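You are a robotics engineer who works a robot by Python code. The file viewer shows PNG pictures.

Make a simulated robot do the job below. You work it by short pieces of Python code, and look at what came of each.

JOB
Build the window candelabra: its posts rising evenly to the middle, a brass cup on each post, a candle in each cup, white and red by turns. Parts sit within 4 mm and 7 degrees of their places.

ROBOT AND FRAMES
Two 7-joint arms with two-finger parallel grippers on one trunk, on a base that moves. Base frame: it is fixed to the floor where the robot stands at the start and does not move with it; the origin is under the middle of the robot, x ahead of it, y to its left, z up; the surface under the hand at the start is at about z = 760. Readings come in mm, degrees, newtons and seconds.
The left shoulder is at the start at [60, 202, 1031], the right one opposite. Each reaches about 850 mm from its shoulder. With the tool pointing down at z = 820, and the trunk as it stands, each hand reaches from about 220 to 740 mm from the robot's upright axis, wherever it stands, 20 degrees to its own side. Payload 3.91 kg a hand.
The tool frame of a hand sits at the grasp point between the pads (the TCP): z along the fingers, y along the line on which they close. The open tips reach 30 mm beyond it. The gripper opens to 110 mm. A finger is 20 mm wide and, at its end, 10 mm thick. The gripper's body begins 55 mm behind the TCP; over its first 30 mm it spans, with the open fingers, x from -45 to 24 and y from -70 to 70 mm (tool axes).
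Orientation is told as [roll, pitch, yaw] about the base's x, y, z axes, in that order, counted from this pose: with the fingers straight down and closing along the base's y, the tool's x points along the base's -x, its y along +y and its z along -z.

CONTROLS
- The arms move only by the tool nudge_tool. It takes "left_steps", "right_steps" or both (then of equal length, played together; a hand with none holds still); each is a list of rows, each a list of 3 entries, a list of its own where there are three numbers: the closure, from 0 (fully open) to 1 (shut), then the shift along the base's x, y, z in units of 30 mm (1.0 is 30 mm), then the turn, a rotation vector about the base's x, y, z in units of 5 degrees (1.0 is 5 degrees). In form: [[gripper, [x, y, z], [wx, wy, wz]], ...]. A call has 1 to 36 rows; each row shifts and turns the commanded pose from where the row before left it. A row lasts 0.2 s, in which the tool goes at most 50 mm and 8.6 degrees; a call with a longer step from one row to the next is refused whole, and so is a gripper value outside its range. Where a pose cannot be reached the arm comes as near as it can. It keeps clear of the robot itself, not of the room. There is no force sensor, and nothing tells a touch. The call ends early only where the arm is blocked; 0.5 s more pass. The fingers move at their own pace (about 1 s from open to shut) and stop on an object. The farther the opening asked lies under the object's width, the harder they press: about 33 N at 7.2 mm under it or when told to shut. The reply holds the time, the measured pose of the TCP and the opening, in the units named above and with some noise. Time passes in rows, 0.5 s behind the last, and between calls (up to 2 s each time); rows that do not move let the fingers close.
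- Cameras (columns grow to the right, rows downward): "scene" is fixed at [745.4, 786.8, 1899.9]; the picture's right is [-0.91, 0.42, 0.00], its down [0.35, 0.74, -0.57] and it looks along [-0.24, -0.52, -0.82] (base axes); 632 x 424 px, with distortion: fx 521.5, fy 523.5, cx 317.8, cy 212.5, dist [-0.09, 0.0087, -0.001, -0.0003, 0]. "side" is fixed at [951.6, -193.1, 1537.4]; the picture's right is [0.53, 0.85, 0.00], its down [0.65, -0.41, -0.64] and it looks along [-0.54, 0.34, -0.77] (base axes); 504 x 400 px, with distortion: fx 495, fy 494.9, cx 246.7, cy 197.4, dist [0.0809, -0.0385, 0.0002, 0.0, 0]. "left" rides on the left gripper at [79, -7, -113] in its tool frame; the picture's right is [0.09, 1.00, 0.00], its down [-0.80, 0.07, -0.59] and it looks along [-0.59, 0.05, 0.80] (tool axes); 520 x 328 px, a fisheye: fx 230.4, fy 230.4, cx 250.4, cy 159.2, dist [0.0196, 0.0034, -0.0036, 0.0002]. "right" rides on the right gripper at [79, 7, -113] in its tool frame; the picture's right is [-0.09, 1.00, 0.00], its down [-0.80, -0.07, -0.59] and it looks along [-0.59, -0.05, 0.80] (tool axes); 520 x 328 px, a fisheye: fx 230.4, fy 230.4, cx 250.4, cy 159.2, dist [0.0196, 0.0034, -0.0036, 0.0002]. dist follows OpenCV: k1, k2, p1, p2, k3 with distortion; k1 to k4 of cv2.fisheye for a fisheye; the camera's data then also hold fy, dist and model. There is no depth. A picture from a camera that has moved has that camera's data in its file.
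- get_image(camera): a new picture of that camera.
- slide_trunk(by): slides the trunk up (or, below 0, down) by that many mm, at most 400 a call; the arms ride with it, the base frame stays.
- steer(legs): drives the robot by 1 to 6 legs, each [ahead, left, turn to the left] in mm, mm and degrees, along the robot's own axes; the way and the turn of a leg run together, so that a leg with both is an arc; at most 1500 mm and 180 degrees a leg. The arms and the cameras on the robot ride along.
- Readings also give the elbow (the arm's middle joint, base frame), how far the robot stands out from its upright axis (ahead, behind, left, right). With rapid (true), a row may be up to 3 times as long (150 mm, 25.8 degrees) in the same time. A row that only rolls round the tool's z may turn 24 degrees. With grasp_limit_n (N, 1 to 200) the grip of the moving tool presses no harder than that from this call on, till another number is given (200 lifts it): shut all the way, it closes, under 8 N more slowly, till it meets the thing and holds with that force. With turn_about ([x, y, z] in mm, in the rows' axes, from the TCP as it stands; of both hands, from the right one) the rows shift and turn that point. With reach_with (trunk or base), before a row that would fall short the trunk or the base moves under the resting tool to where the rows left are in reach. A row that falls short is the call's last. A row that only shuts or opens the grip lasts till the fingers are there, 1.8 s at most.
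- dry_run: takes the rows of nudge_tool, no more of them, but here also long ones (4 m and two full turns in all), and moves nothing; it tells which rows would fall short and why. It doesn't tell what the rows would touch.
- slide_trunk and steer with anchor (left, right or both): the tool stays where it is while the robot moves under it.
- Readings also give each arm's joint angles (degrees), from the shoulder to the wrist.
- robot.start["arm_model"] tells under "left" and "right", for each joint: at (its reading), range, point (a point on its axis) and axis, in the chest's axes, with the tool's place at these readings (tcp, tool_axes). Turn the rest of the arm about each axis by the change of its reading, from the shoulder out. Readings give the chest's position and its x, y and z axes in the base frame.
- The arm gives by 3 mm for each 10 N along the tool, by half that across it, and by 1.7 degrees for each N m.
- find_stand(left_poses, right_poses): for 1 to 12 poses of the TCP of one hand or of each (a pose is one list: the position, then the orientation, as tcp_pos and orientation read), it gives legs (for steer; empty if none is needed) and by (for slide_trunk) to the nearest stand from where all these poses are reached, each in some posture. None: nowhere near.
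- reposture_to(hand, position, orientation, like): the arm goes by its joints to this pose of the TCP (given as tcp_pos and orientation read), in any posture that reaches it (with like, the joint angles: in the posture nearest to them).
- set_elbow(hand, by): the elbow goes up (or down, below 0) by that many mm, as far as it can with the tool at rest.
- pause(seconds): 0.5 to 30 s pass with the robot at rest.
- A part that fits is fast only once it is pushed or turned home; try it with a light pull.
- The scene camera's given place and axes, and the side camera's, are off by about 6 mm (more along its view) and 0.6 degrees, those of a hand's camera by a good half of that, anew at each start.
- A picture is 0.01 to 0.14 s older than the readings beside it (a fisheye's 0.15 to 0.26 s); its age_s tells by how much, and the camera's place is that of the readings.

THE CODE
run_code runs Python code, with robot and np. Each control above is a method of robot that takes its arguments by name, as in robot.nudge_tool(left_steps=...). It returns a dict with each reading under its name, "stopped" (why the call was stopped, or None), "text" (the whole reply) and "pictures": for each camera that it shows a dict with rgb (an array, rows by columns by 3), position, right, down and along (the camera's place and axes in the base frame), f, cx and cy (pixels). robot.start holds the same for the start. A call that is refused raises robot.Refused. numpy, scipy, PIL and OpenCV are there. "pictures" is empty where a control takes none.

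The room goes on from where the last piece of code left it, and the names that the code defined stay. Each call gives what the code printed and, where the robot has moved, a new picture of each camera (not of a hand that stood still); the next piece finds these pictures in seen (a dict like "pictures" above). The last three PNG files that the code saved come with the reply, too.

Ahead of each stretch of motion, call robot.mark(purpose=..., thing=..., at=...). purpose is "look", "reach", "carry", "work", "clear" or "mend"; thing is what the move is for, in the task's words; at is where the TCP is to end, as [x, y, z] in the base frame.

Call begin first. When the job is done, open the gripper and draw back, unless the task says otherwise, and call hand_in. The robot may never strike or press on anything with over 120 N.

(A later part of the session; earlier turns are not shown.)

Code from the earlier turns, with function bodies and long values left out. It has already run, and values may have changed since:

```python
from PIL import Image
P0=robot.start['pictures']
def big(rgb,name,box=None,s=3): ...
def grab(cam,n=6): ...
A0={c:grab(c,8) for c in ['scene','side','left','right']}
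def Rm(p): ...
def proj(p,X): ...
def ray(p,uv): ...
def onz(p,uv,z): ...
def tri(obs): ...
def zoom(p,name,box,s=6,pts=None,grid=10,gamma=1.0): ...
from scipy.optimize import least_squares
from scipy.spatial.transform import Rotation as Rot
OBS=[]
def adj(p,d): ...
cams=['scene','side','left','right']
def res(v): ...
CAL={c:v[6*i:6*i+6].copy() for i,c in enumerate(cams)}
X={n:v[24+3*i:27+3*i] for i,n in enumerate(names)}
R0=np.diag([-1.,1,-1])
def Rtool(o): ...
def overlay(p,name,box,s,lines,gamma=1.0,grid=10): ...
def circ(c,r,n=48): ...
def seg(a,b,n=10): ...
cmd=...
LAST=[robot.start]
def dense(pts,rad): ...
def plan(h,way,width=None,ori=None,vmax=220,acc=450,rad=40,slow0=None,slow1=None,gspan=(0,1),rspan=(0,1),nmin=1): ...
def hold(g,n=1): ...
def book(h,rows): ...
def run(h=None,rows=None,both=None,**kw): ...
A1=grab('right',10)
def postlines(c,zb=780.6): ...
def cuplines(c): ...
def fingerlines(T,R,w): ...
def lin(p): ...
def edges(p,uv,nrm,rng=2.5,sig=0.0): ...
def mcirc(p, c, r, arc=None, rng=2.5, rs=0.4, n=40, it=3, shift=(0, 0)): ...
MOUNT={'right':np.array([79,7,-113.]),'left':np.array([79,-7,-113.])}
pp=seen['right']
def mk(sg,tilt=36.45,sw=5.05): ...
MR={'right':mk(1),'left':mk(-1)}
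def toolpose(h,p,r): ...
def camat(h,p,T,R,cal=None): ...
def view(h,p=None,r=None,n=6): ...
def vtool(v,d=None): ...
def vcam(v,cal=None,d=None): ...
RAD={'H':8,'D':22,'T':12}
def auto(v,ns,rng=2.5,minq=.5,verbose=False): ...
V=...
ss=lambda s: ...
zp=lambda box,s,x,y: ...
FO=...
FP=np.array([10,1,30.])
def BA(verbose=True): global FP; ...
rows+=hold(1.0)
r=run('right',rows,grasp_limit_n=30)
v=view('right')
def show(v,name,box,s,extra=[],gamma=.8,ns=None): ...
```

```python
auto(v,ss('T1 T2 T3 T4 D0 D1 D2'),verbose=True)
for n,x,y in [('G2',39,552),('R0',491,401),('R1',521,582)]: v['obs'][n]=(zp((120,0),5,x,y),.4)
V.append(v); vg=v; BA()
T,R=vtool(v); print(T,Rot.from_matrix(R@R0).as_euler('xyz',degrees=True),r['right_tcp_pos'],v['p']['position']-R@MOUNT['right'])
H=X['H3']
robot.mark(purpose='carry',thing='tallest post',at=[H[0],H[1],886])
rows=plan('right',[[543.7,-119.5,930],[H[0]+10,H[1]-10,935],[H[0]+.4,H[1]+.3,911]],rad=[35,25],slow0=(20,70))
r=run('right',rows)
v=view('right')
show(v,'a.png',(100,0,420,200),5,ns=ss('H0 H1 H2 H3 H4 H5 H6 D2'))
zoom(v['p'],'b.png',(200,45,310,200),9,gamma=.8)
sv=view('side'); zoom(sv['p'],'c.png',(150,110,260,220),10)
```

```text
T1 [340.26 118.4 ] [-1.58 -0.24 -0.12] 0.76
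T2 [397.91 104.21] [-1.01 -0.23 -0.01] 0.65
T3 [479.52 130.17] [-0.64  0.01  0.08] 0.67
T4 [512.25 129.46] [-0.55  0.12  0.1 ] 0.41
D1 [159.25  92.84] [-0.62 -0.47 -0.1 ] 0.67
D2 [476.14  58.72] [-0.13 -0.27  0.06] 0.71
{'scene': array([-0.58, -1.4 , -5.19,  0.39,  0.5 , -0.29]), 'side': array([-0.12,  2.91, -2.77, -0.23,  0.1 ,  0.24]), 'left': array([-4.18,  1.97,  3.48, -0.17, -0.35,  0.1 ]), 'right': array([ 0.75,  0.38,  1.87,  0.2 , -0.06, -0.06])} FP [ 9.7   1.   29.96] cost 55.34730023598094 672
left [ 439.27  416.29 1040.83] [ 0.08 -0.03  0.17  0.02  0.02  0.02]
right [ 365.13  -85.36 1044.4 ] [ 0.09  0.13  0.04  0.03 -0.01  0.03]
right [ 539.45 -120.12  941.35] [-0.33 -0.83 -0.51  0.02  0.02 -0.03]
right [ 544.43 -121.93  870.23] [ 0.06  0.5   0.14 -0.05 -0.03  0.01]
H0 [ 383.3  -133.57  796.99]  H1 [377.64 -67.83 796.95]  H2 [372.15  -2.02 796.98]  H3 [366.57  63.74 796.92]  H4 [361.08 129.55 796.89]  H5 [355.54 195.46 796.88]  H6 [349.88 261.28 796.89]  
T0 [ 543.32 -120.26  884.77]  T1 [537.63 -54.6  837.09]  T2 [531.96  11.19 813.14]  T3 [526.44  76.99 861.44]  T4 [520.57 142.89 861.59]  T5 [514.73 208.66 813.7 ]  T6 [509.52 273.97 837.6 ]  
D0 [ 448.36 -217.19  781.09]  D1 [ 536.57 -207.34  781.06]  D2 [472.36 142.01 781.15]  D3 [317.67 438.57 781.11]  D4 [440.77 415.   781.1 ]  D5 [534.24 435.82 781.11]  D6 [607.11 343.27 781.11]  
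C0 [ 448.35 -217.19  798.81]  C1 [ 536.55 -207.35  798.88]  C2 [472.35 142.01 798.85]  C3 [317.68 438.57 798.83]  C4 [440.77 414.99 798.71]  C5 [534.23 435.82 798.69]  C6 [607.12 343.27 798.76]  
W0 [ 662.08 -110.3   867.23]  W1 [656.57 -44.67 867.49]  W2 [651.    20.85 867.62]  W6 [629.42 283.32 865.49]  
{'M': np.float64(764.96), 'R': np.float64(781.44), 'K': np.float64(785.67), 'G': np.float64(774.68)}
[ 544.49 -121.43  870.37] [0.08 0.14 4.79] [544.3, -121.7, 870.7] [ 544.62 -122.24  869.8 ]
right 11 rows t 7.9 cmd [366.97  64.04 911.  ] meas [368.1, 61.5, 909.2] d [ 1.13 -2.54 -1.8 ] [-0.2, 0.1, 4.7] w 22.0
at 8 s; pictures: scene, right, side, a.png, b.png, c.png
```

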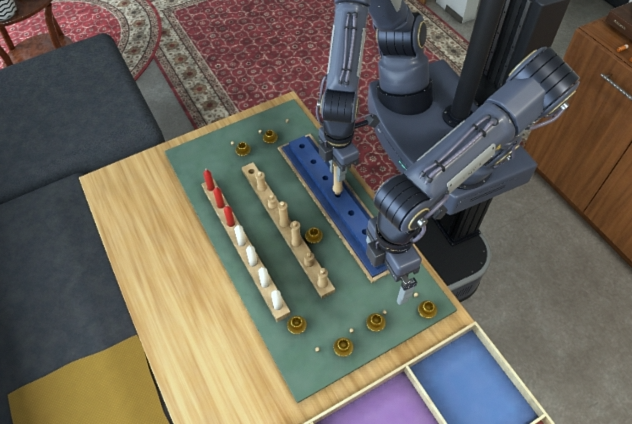

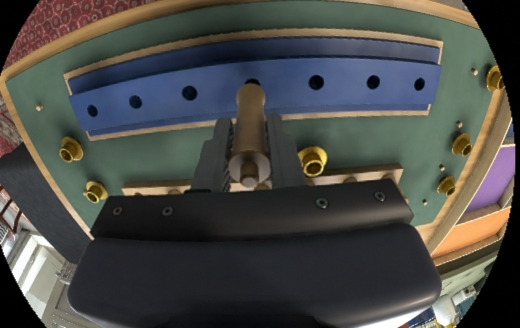

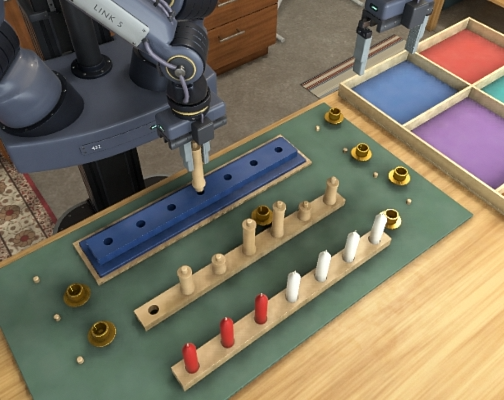

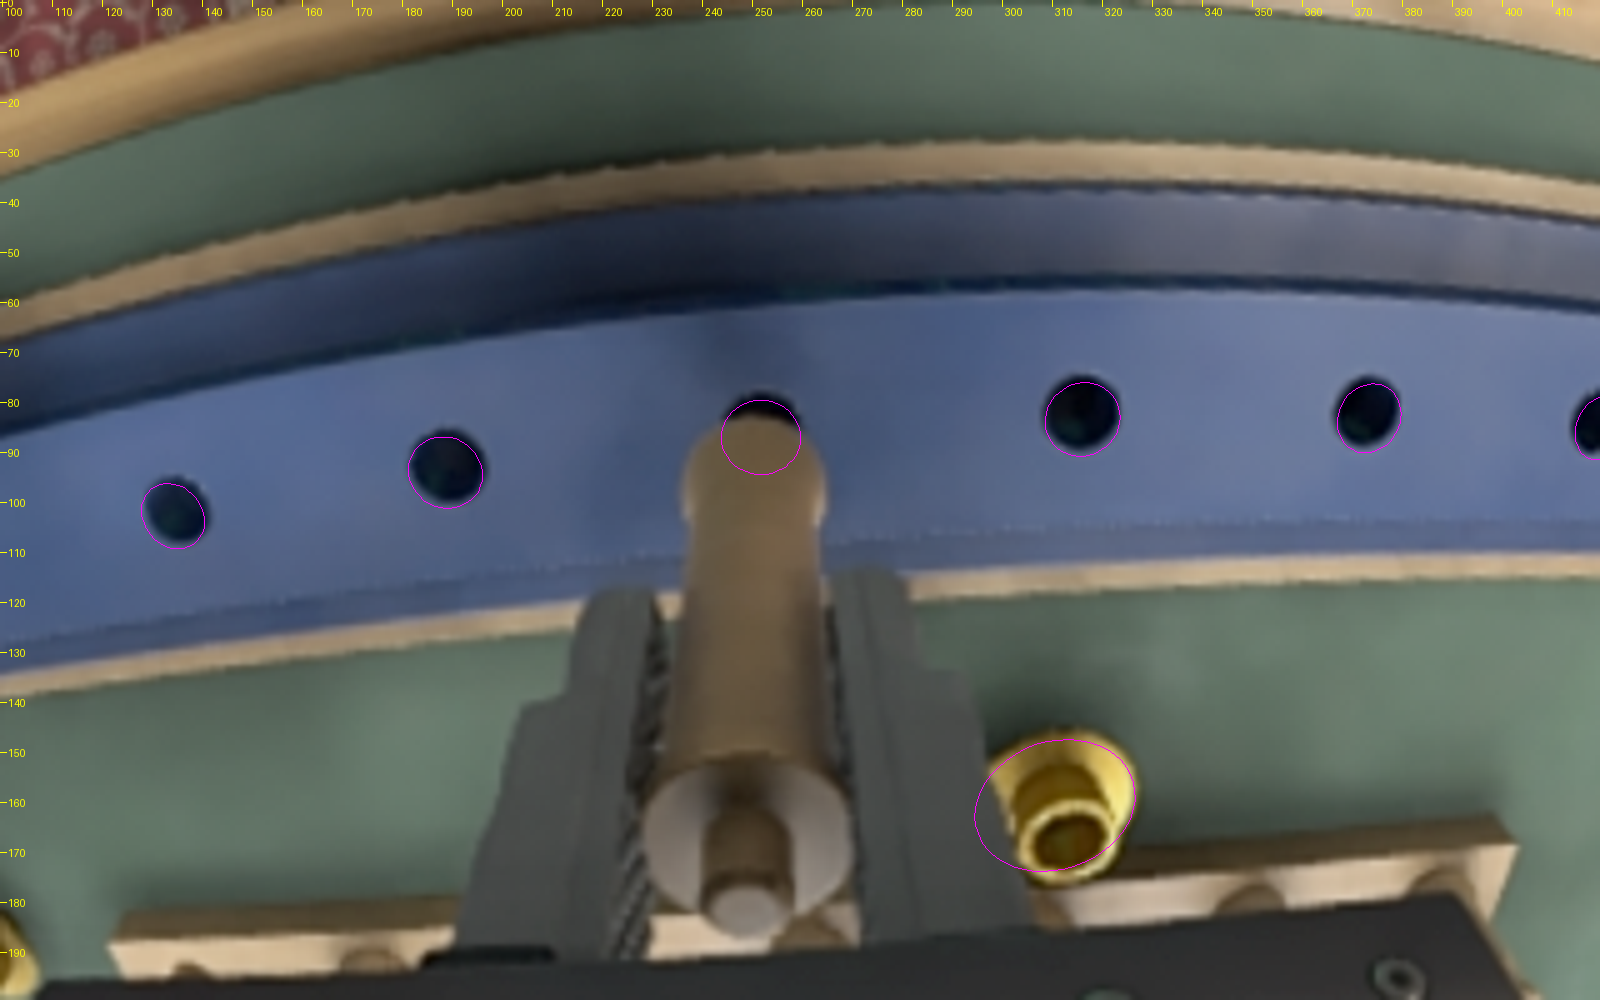

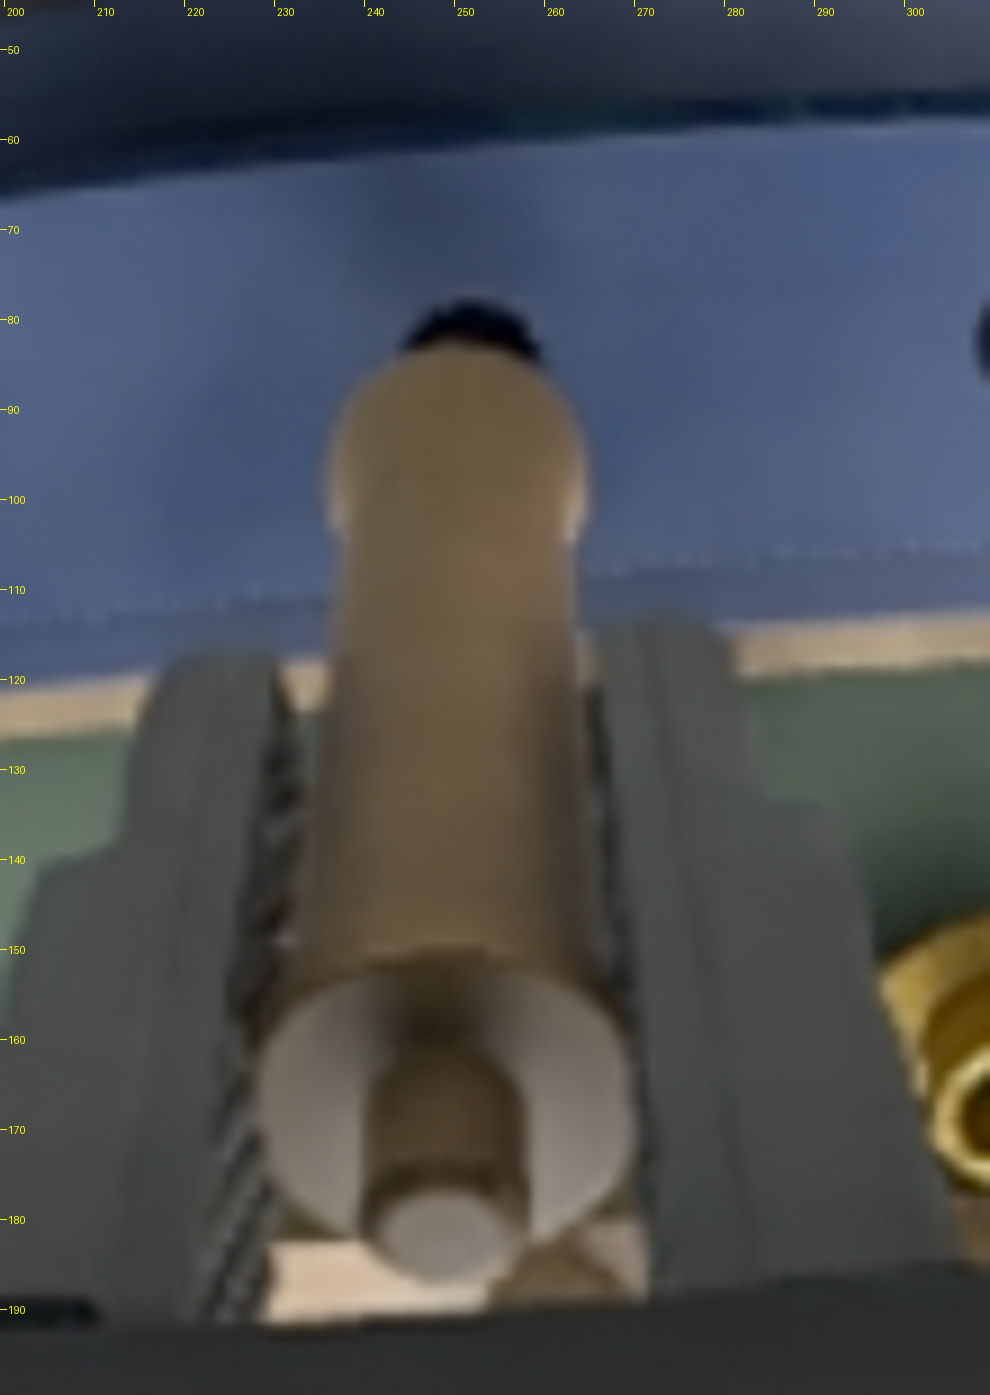

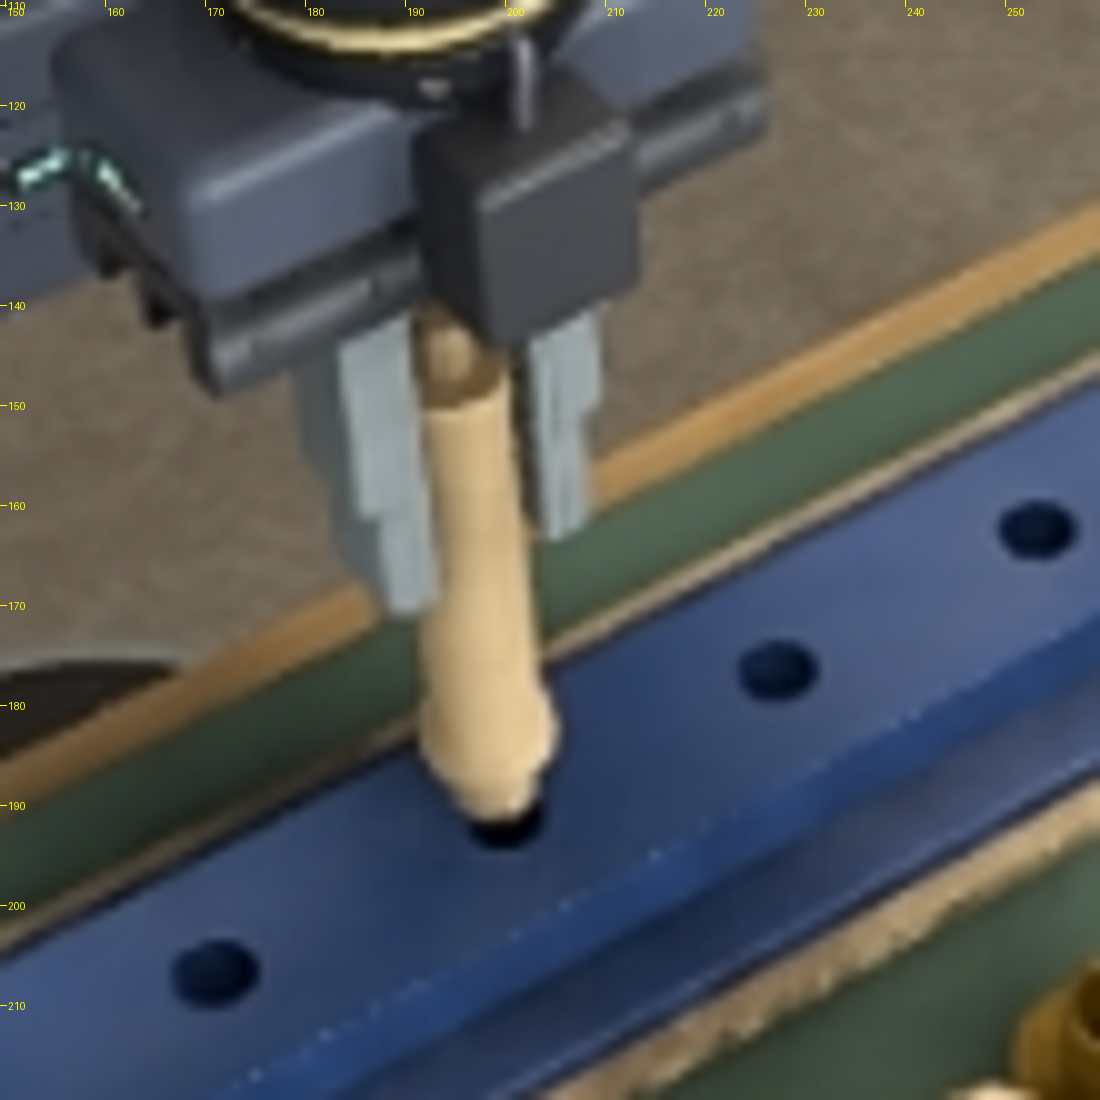

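```python
auto(v,ss('H0 H1 H2 H4 H5 H6 D0 D1 D3 D4 D5'),verbose=True)
V.append(v); BA()
Tg,Rg=vtool(vg); T,R=vtool(v)
print('tool',T,Rot.from_matrix(R@R0).as_euler('xyz',degrees=True))
# empty rack hole
print('rackhole',onz(vcam(sv),mcirc(vcam(sv),[*X['T0'][:2],781.45],8)[0],781.45), mcirc(vcam(sv),[*X['T0'][:2],781.45],8))
pg=vcam(vg); u,x,q,sd=mcirc(pg,[*X['T0'][:2],781.45],12.3,arc=(0,85)); fg=onz(pg,u,781.45)[0]; print('foot at grasp',fg,x,q)
ft=Rg.T@(fg-Tg); print('in tool',ft)
f=T+R@ft; p=vcam(v); u,x,q,sd=mcirc(p,f,12.3,arc=(0,85)); f2=onz(p,u,f[2])[0]; print('foot now',f,f2,x,q,'hole',X['H3'])
overlay(vcam(sv),'c.png',(175,160,225,210),20,[circ(f2,12.3),circ(f2-[0,0,14],7),circ(X['H3'],8)])
sc=view('scene'); overlay(vcam(sc),'b.png',(315,160,365,210),20,[circ(f2,12.3),circ(f2-[0,0,14],7),circ(X['H3'],8)])
overlay(p,'a.png',(225,70,275,120),20,[circ(f2,12.3),circ(f2-[0,0,14],7),circ(X['H3'],8)])
```

```text
H0 [ 91.94 110.54] [ 0.99 -1.26  0.06] 0.91
H1 [134.95 101.57] [ 0.9  -1.24  0.12] 0.9
H2 [189.14  92.78] [ 0.6  -1.31  0.18] 0.91
H4 [315.86  82.14] [-0.22 -1.36  0.12] 0.93
H5 [372.94  81.88] [-0.48 -1.36  0.1 ] 0.94
H6 [419.15  83.87] [-0.59 -1.25  0.07] 0.91
D0 [ 71.54 148.5 ] [ 0.75 -1.01  0.05] 0.63
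D1 [ 96.37 190.29] [ 0.6  -0.99 -0.09] 0.71
D3 [493.56  78.24] [-0.67 -1.15 -0.12] 0.59
D4 [460.64 143.51] [-0.27 -1.35 -0.01] 0.66
D5 [447.59 183.81] [ 1.65 -1.99  0.64] 0.48
{'scene': array([-0.44, -1.2 , -5.65,  0.4 ,  0.5 , -0.28]), 'side': array([ 0.19,  2.9 , -2.99, -0.22,  0.11,  0.26]), 'left': array([-4.22,  1.99,  3.55, -0.19, -0.38,  0.1 ]), 'right': array([ 0.8 ,  0.38,  1.89,  0.21, -0.03, -0.05])} FP [ 9.69  0.99 29.94] cost 60.09109775469038 698
left [ 439.27  416.29 1040.83] [0.   0.1  0.11 0.02 0.02 0.02]
right [ 365.13  -85.36 1044.4 ] [-0.07  0.15 -0.13  0.04  0.01  0.04]
right [ 539.45 -120.12  941.35] [-0.4  -0.82 -0.68  0.02  0.02 -0.01]
right [ 544.43 -121.93  870.23] [-0.01  0.48 -0.05 -0.06 -0.03  0.02]
right [368.68  61.58 908.9 ] [ 0.51 -0.16  1.73 -0.   -0.02 -0.04]
H0 [ 383.2  -133.64  796.46]  H1 [377.58 -67.86 796.45]  H2 [372.06  -2.03 796.5 ]  H3 [366.47  63.78 796.44]  H4 [360.95 129.6  796.4 ]  H5 [355.38 195.55 796.39]  H6 [349.76 261.43 796.41]  
T0 [ 543.38 -120.28  884.4 ]  T1 [537.67 -54.57 836.7 ]  T2 [531.99  11.25 812.72]  T3 [526.44  77.11 861.05]  T4 [520.56 143.02 861.19]  T5 [514.69 208.81 813.25]  T6 [509.47 274.15 837.18]  
D0 [ 448.39 -217.35  780.6 ]  D1 [ 536.66 -207.5   780.58]  D2 [472.33 142.13 780.66]  D3 [317.46 438.71 780.61]  D4 [440.55 415.27 780.59]  D5 [534.18 436.11 780.61]  D6 [607.12 343.52 780.61]  
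C0 [ 448.38 -217.35  798.33]  C1 [ 536.64 -207.52  798.39]  C2 [472.32 142.13 798.37]  C3 [317.47 438.71 798.34]  C4 [440.55 415.26 798.22]  C5 [534.18 436.11 798.2 ]  C6 [607.13 343.52 798.28]  
W0 [ 662.21 -110.28  866.83]  W1 [656.65 -44.59 867.02]  W2 [651.07  20.97 867.17]  W6 [629.43 283.59 865.06]  
{'M': np.float64(764.37), 'R': np.float64(780.96), 'K': np.float64(785.21), 'G': np.float64(774.19)}
tool [369.19  61.42 910.62] [-0.12  0.07  4.67]
rackhole [[ 541.87 -120.46  781.45]] (array([153.03, 309.24]), array([-0.49, -0.65,  0.39]), np.float64(0.9073614784998018), array([0.12, 0.11]))
foot at grasp [ 543.54 -120.28  781.45] [-0.01  0.16  0.41] 0.8106661844917682
in tool [ 0.57  1.12 88.73]
foot now [368.43  62.3  821.89] [368.13  62.11 821.89] [-0.21 -0.31  0.69] 0.7058959787085441 hole [366.47  63.78 796.44]
at 8 s; pictures: c.png, b.png, a.png
```

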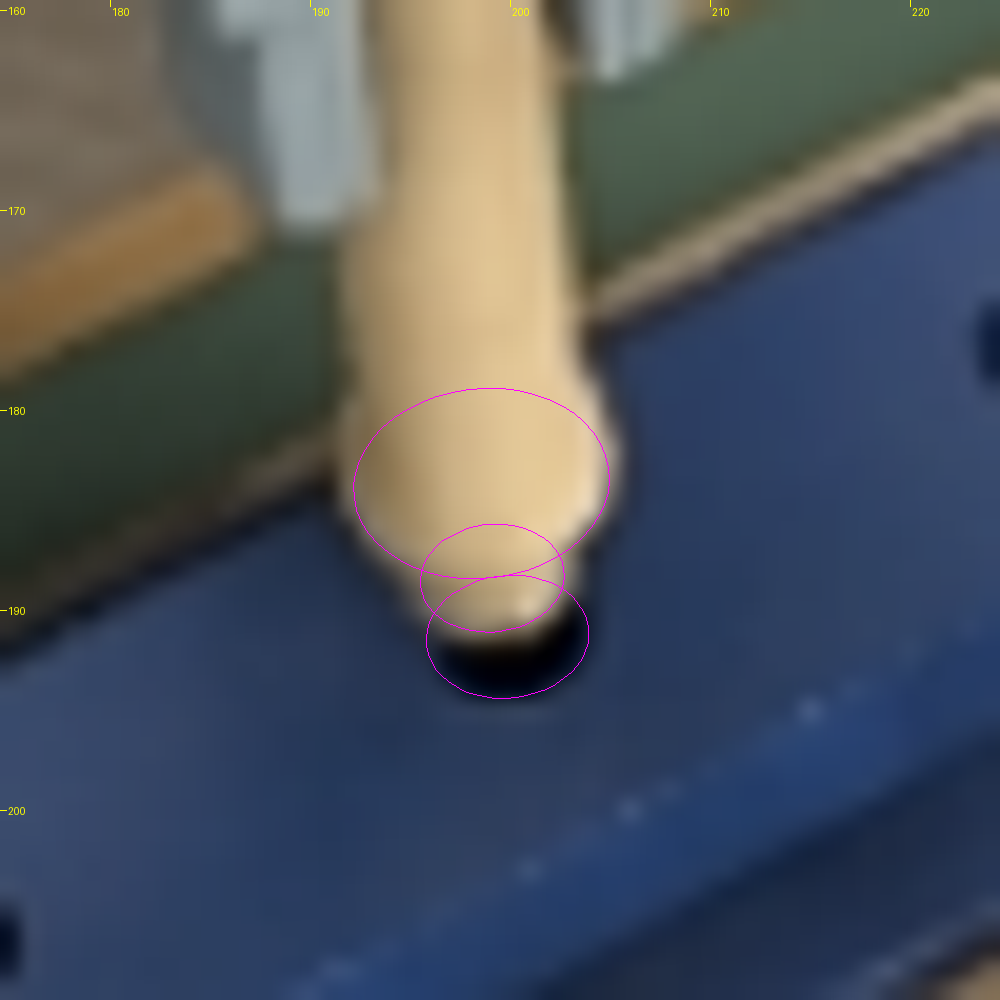

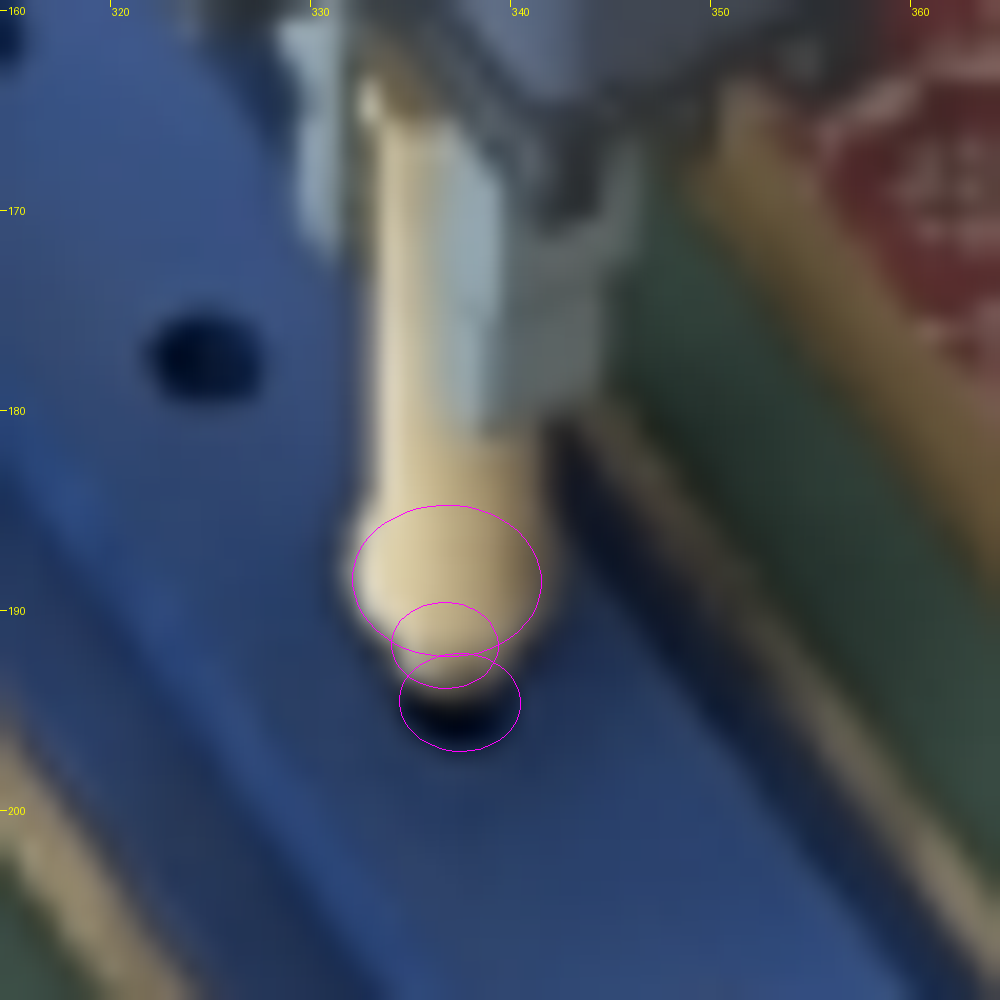

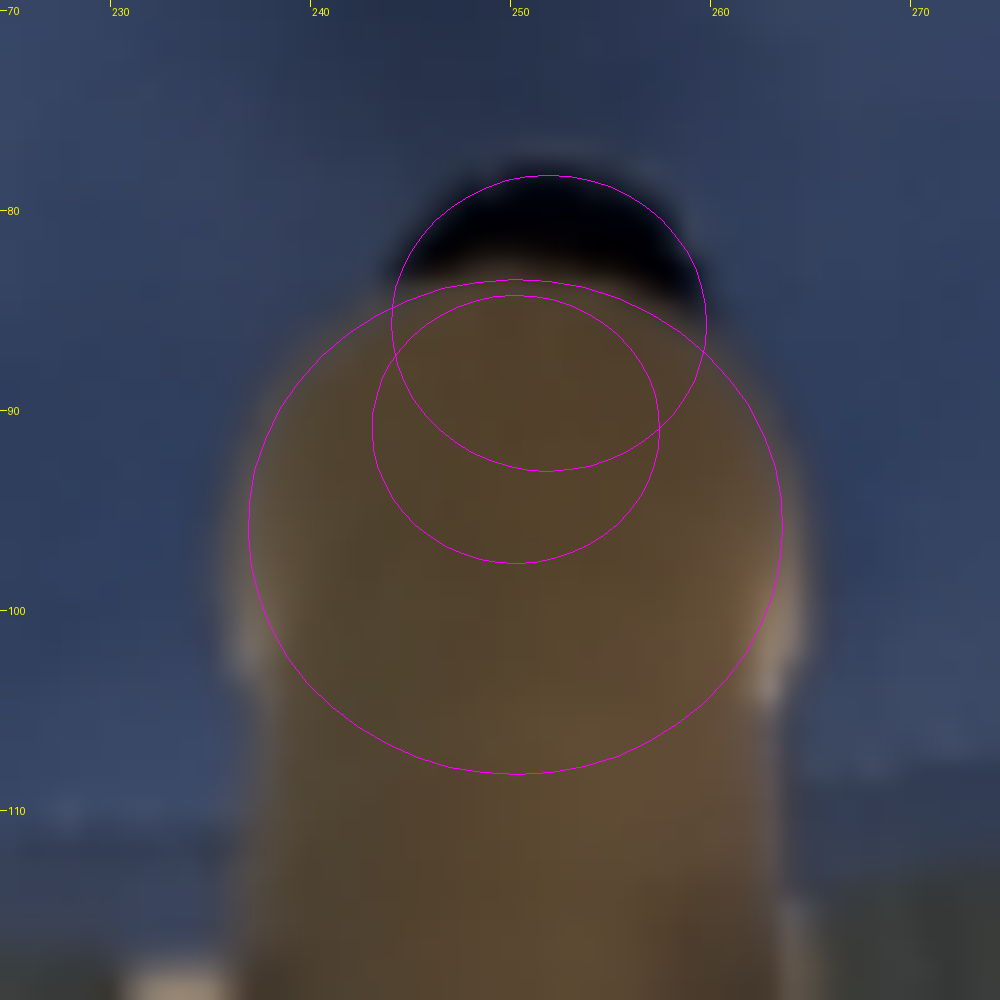

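```python
def pnp(v,ns,verbose=False,minq=.5):
    # refine this view's hand pose against the fixed map
    for it in range(2):
        v['obs']={k:o for k,o in v['obs'].items() if k not in ns}
        auto(v,ns,rng=3 if it==0 else 1.5,verbose=verbose and it==1,minq=minq)
        N=list(v['obs']); P=np.array([X[n] for n in N]); uv=np.array([v['obs'][n][0] for n in N]); sd=np.array([v['obs'][n][1] for n in N])+.05
        f=lambda d:np.r_[((proj(vcam(v,None,d),P)-uv)/sd[:,None]).ravel(),d/[.9,.9,.9,.08,.08,.08]]
        s=least_squares(f,v['d'],loss='soft_l1'); v['d']=s.x
    T,R=vtool(v)
    print('pnp',len(N),'d',v['d'],'rms',round(float(np.sqrt(np.mean((proj(vcam(v),P)-uv)**2))),2),'T',T,'T-cmd',T-v['cmd'],Rot.from_matrix(R@R0).as_euler('xyz',degrees=True))
    return T,R
c=cmd['right']['p']; d=X['H3']-f2
rows=plan('right',[c+[d[0],d[1],-6],c+[d[0],d[1],d[2]-2.5]],vmax=40,rad=3)
r=run('right',rows)
v=view('right'); T,R=pnp(v,ss('H0 H1 H2 H4 H5 H6 D0 D1 D3 D4'))
f=T+R@ft; p=vcam(v); u,x,q,sd=mcirc(p,f,13,arc=(0,85)); print('foot',f,onz(p,u,f[2]),onz(p,u,X['H3'][2]),x,X['H3'])
sv=view('side')
overlay(vcam(sv),'c.png',(165,140,235,210),14,[circ(X['H3'],13)])
overlay(p,'a.png',(200,60,300,200),8,[circ(X['H3'],13)])
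```

```text
right 4 rows t 9.1 cmd [365.31  65.72 883.04] meas [366.1, 64.7, 883.4] d [ 0.79 -1.02  0.36] [-0.1, -0.1, 4.7] w 22.0  
pnp 9 d [-0.14 -0.28 -0.44 -0.09  0.02  0.04] rms 0.08 T [366.3   64.57 883.58] T-cmd [ 1.   -1.15  0.54] [-0.19 -0.06  4.73]
foot [365.77  65.36 794.85] [[366.93  64.02 794.85]] [[366.31  64.04 796.44]] [-1.45  1.17  0.13] [366.47  63.78 796.44]
at 9 s; pictures: scene, right, side, c.png, a.png
```

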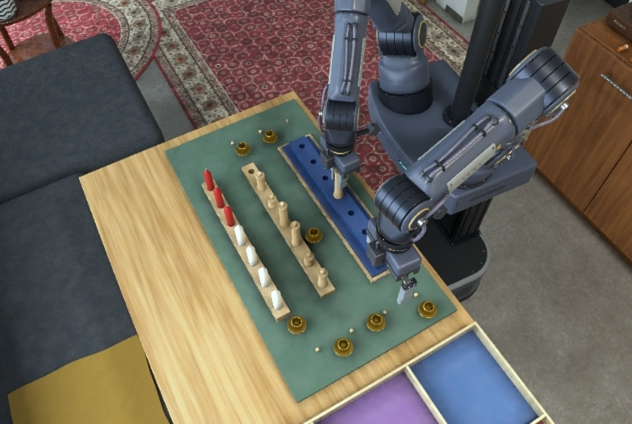

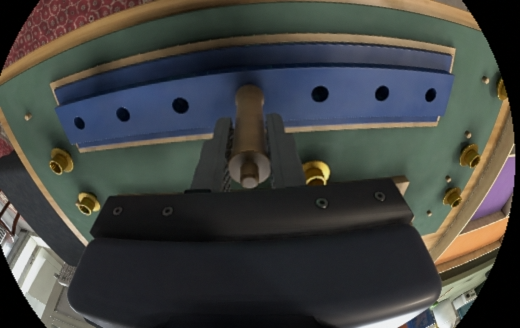

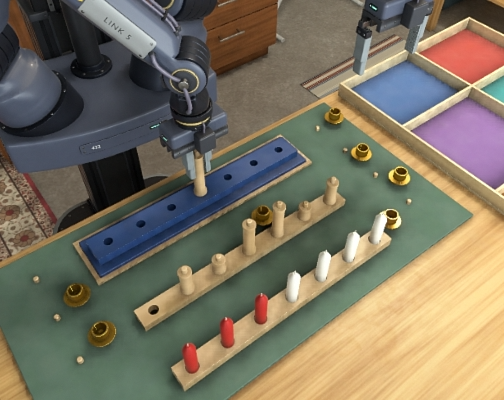

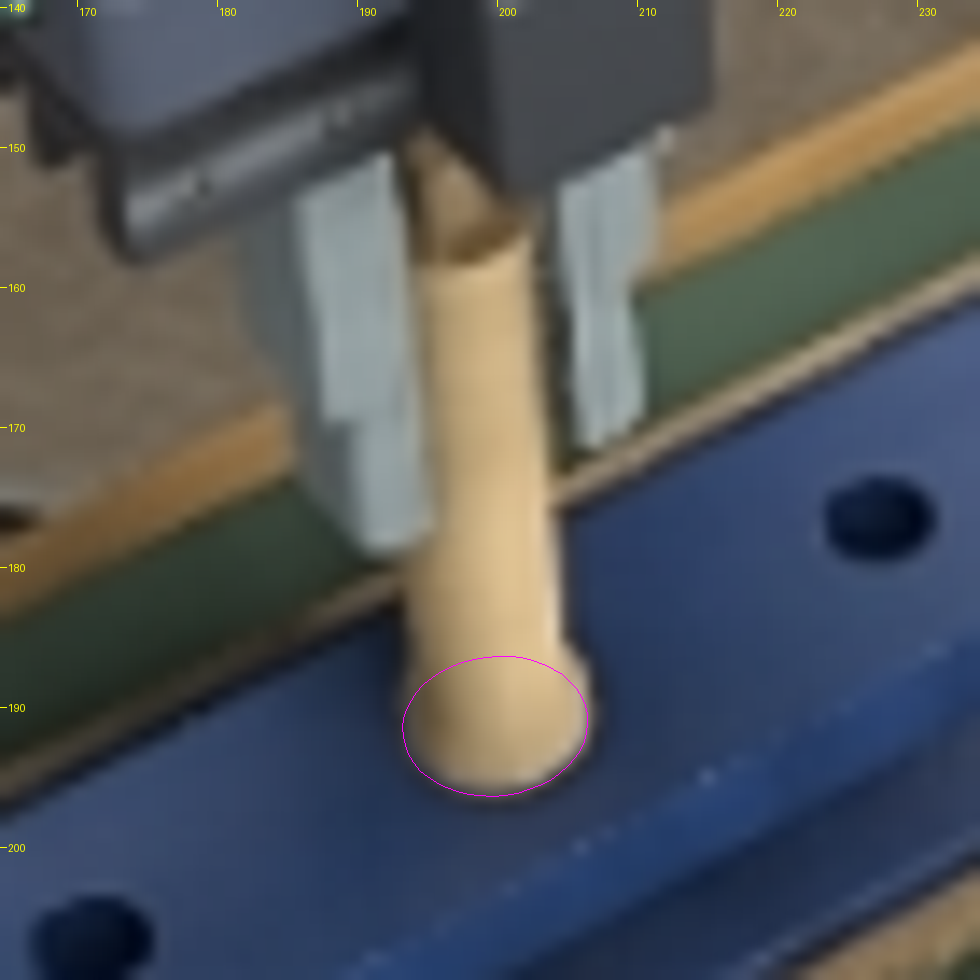

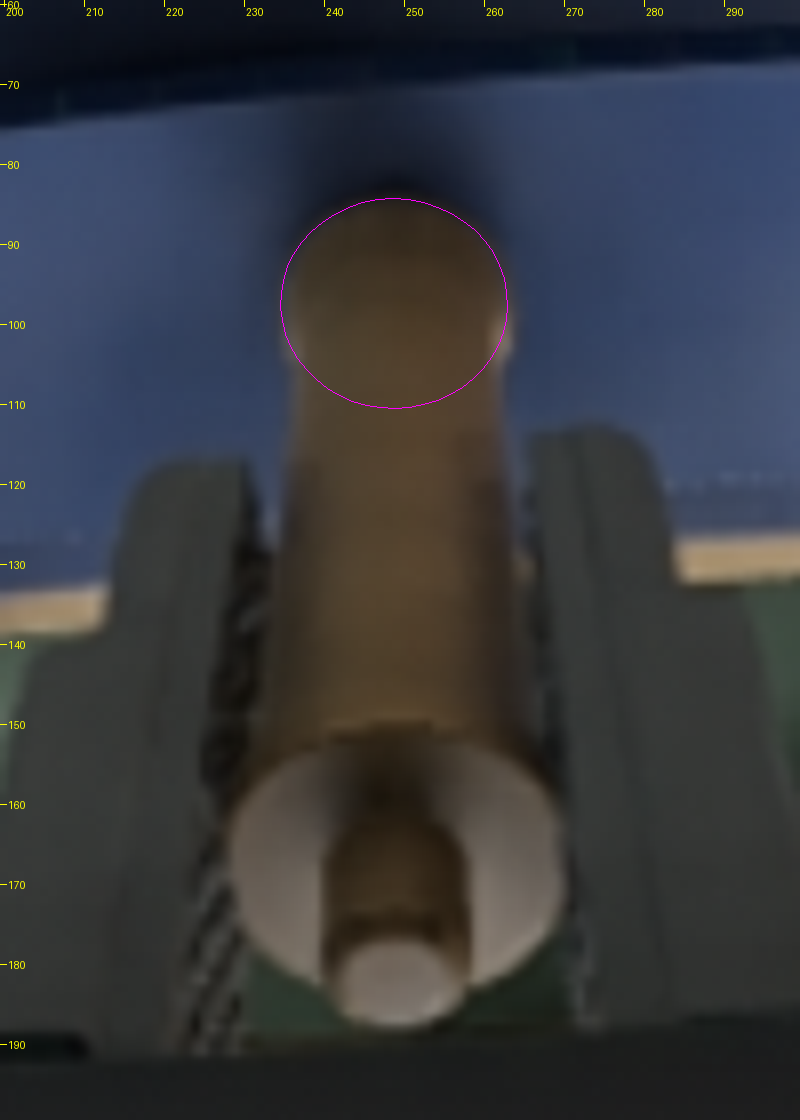

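```python
def toolcam(v): return camat(v['h'],v['p'],np.zeros(3),R0)   # camera in a frame at the TCP, z up, x ahead
for w in [vg,V[-1],v]:
    p=toolcam(w)
    out=[]
    for c,rr,arc in [([0,0,14],11.3,(0,80)),([0,0,23],4.3,None),([0,0,-89],13,(0,85))]:
        u,x,q,sd=mcirc(p,c,rr,arc=arc,rng=3.5,rs=1); out.append((u,round(x[2],2),round(q,2),onz(p,u,c[2])[0]))
    print(out)
im=Image.new('RGB',(3*560,1040))
for i,w in enumerate([vg,V[-1],v]): im.paste(zoom(w['p'],None,(215,70,285,200),8,gamma=.6),(560*i,0))
im.save('a.png')
```

```text
[(array([248.91, 166.64]), np.float64(-0.41), np.float64(0.57), array([-0.14,  0.1 , 14.  ])), (array([248.88, 179.87]), np.float64(1.33), np.float64(0.43), array([ 1.42, -0.03, 23.  ])), (array([250.54,  96.65]), np.float64(-0.08), np.float64(0.83), array([ -0.23,   1.15, -89.  ]))]
[(array([248.97, 167.25]), np.float64(-0.02), np.float64(0.59), array([ 0.29,  0.09, 14.  ])), (array([249.02, 180.02]), np.float64(1.26), np.float64(0.48), array([ 1.54,  0.04, 23.  ])), (array([250.3 ,  96.45]), np.float64(0.26), np.float64(0.76), array([ -0.46,   0.95, -89.  ]))]
[(array([249.06, 167.34]), np.float64(0.02), np.float64(0.57), array([ 0.36,  0.13, 14.  ])), (array([249.03, 180.57]), np.float64(1.16), np.float64(0.56), array([ 1.91,  0.01, 23.  ])), (array([249.02,  97.69]), np.float64(0.23), np.float64(0.41), array([  0.68,  -0.33, -89.  ]))]
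at 9 s; pictures: a.png
```

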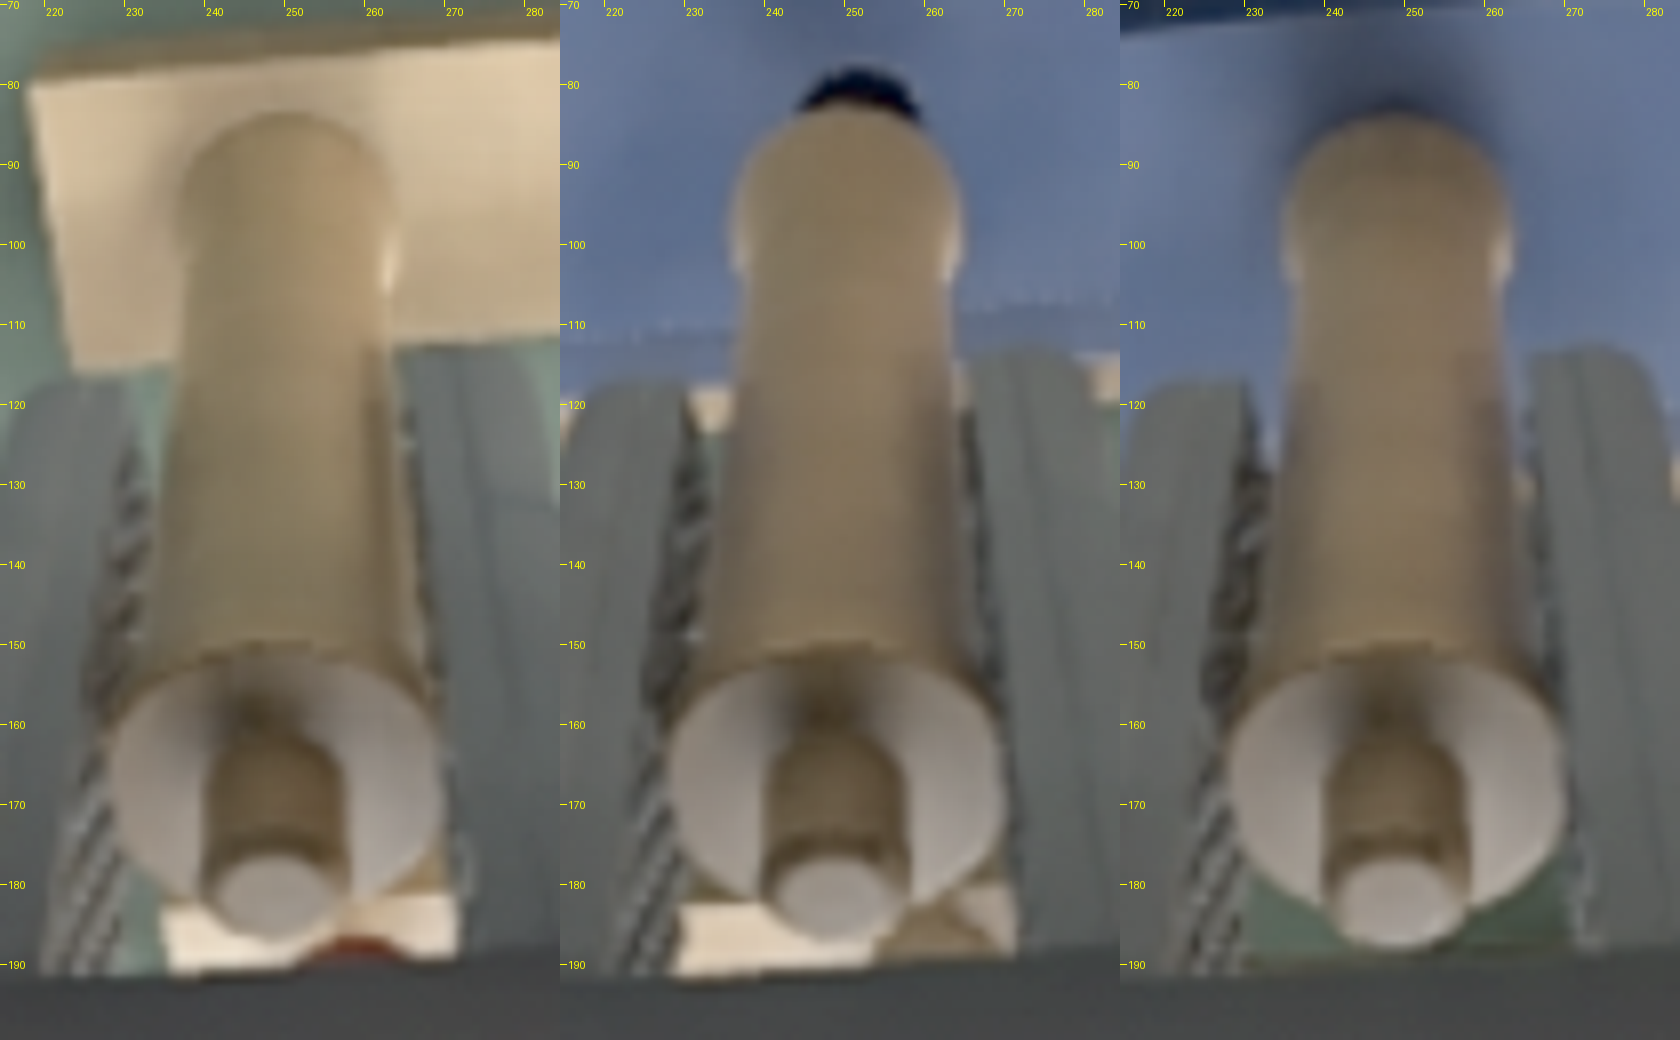

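```python
def step(h,d,n=1,g=None): 
    g=cmd[h]['g'] if g is None else g
    return [[float(g),(np.array(d,float)/30/n).tolist(),[0,0,0]] for i in range(n)]
def postin(w,top=14,foot=-88):
    p=toolcam(w); out=[]
    for c,rr,arc in [([0,0,top],11.3,(0,80)),([0,0,foot],13,(0,85))]:
        u,x,q,sd=mcirc(p,c,rr,arc=arc,rng=3.5,rs=.3); out.append((u,round(float(q),2),onz(p,u,c[2])[0]))
    print(out); return out
robot.mark(purpose='work',thing='tallest post',at=[366.5,64,882])
HS=ss('H0 H1 H2 H4 H5 H6 D0 D1 D3 D4')
r=run('right',step('right',[0,0,-4],1)+hold(1,2))
v1=view('right'); pnp(v1,HS); postin(v1)
r=run('right',step('right',[0,0,7],2)+hold(1,2))
v2=view('right'); pnp(v2,HS); postin(v2)
im=Image.new('RGB',(3*560,1040))
for i,w in enumerate([v,v1,v2]): im.paste(zoom(w['p'],None,(215,70,285,200),8,gamma=.6),(560*i,0))
im.save('a.png')
sv2=view('side'); im=Image.new('RGB',(1400,980))
for i,w in enumerate([sv,sv2]): im.paste(overlay(vcam(w),None,(175,140,225,210),14,[circ(X['H3'],13)]),(700*i,0))
im.save('b.png')
```

```text
right 3 rows t 9.7 cmd [365.31  65.72 879.04] meas [366.0, 65.2, 883.3] d [ 0.69 -0.52  4.26] [0.2, -0.4, 4.6] w 22.0  
pnp 9 d [-0.16  0.46 -0.07 -0.03  0.04  0.1 ] rms 0.13 T [365.87  65.22 883.48] T-cmd [ 0.57 -0.5   4.44] [ 0.14 -0.41  4.74]
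[(array([249.1 , 167.64]), 0.66, array([ 0.56,  0.13, 14.  ])), (array([247.86,  97.49]), 0.37, array([ -0.02,  -1.34, -88.  ]))]
right 4 rows t 10.9 cmd [365.31  65.72 886.04] meas [365.9, 64.4, 883.5] d [ 0.59 -1.32 -2.54] [0.1, -0.3, 4.7] w 22.0  
pnp 9 d [ 0.51 -0.02 -0.38  0.04  0.01  0.07] rms 0.1 T [366.29  64.5  883.51] T-cmd [ 0.99 -1.22 -2.53] [ 0.15 -0.28  4.76]
[(array([249.06, 167.73]), 0.57, array([ 0.62,  0.11, 14.  ])), (array([247.8 ,  97.41]), 0.39, array([ -0.1 ,  -1.39, -88.  ]))]
at 11 s; pictures: scene, side, a.png, b.png
```

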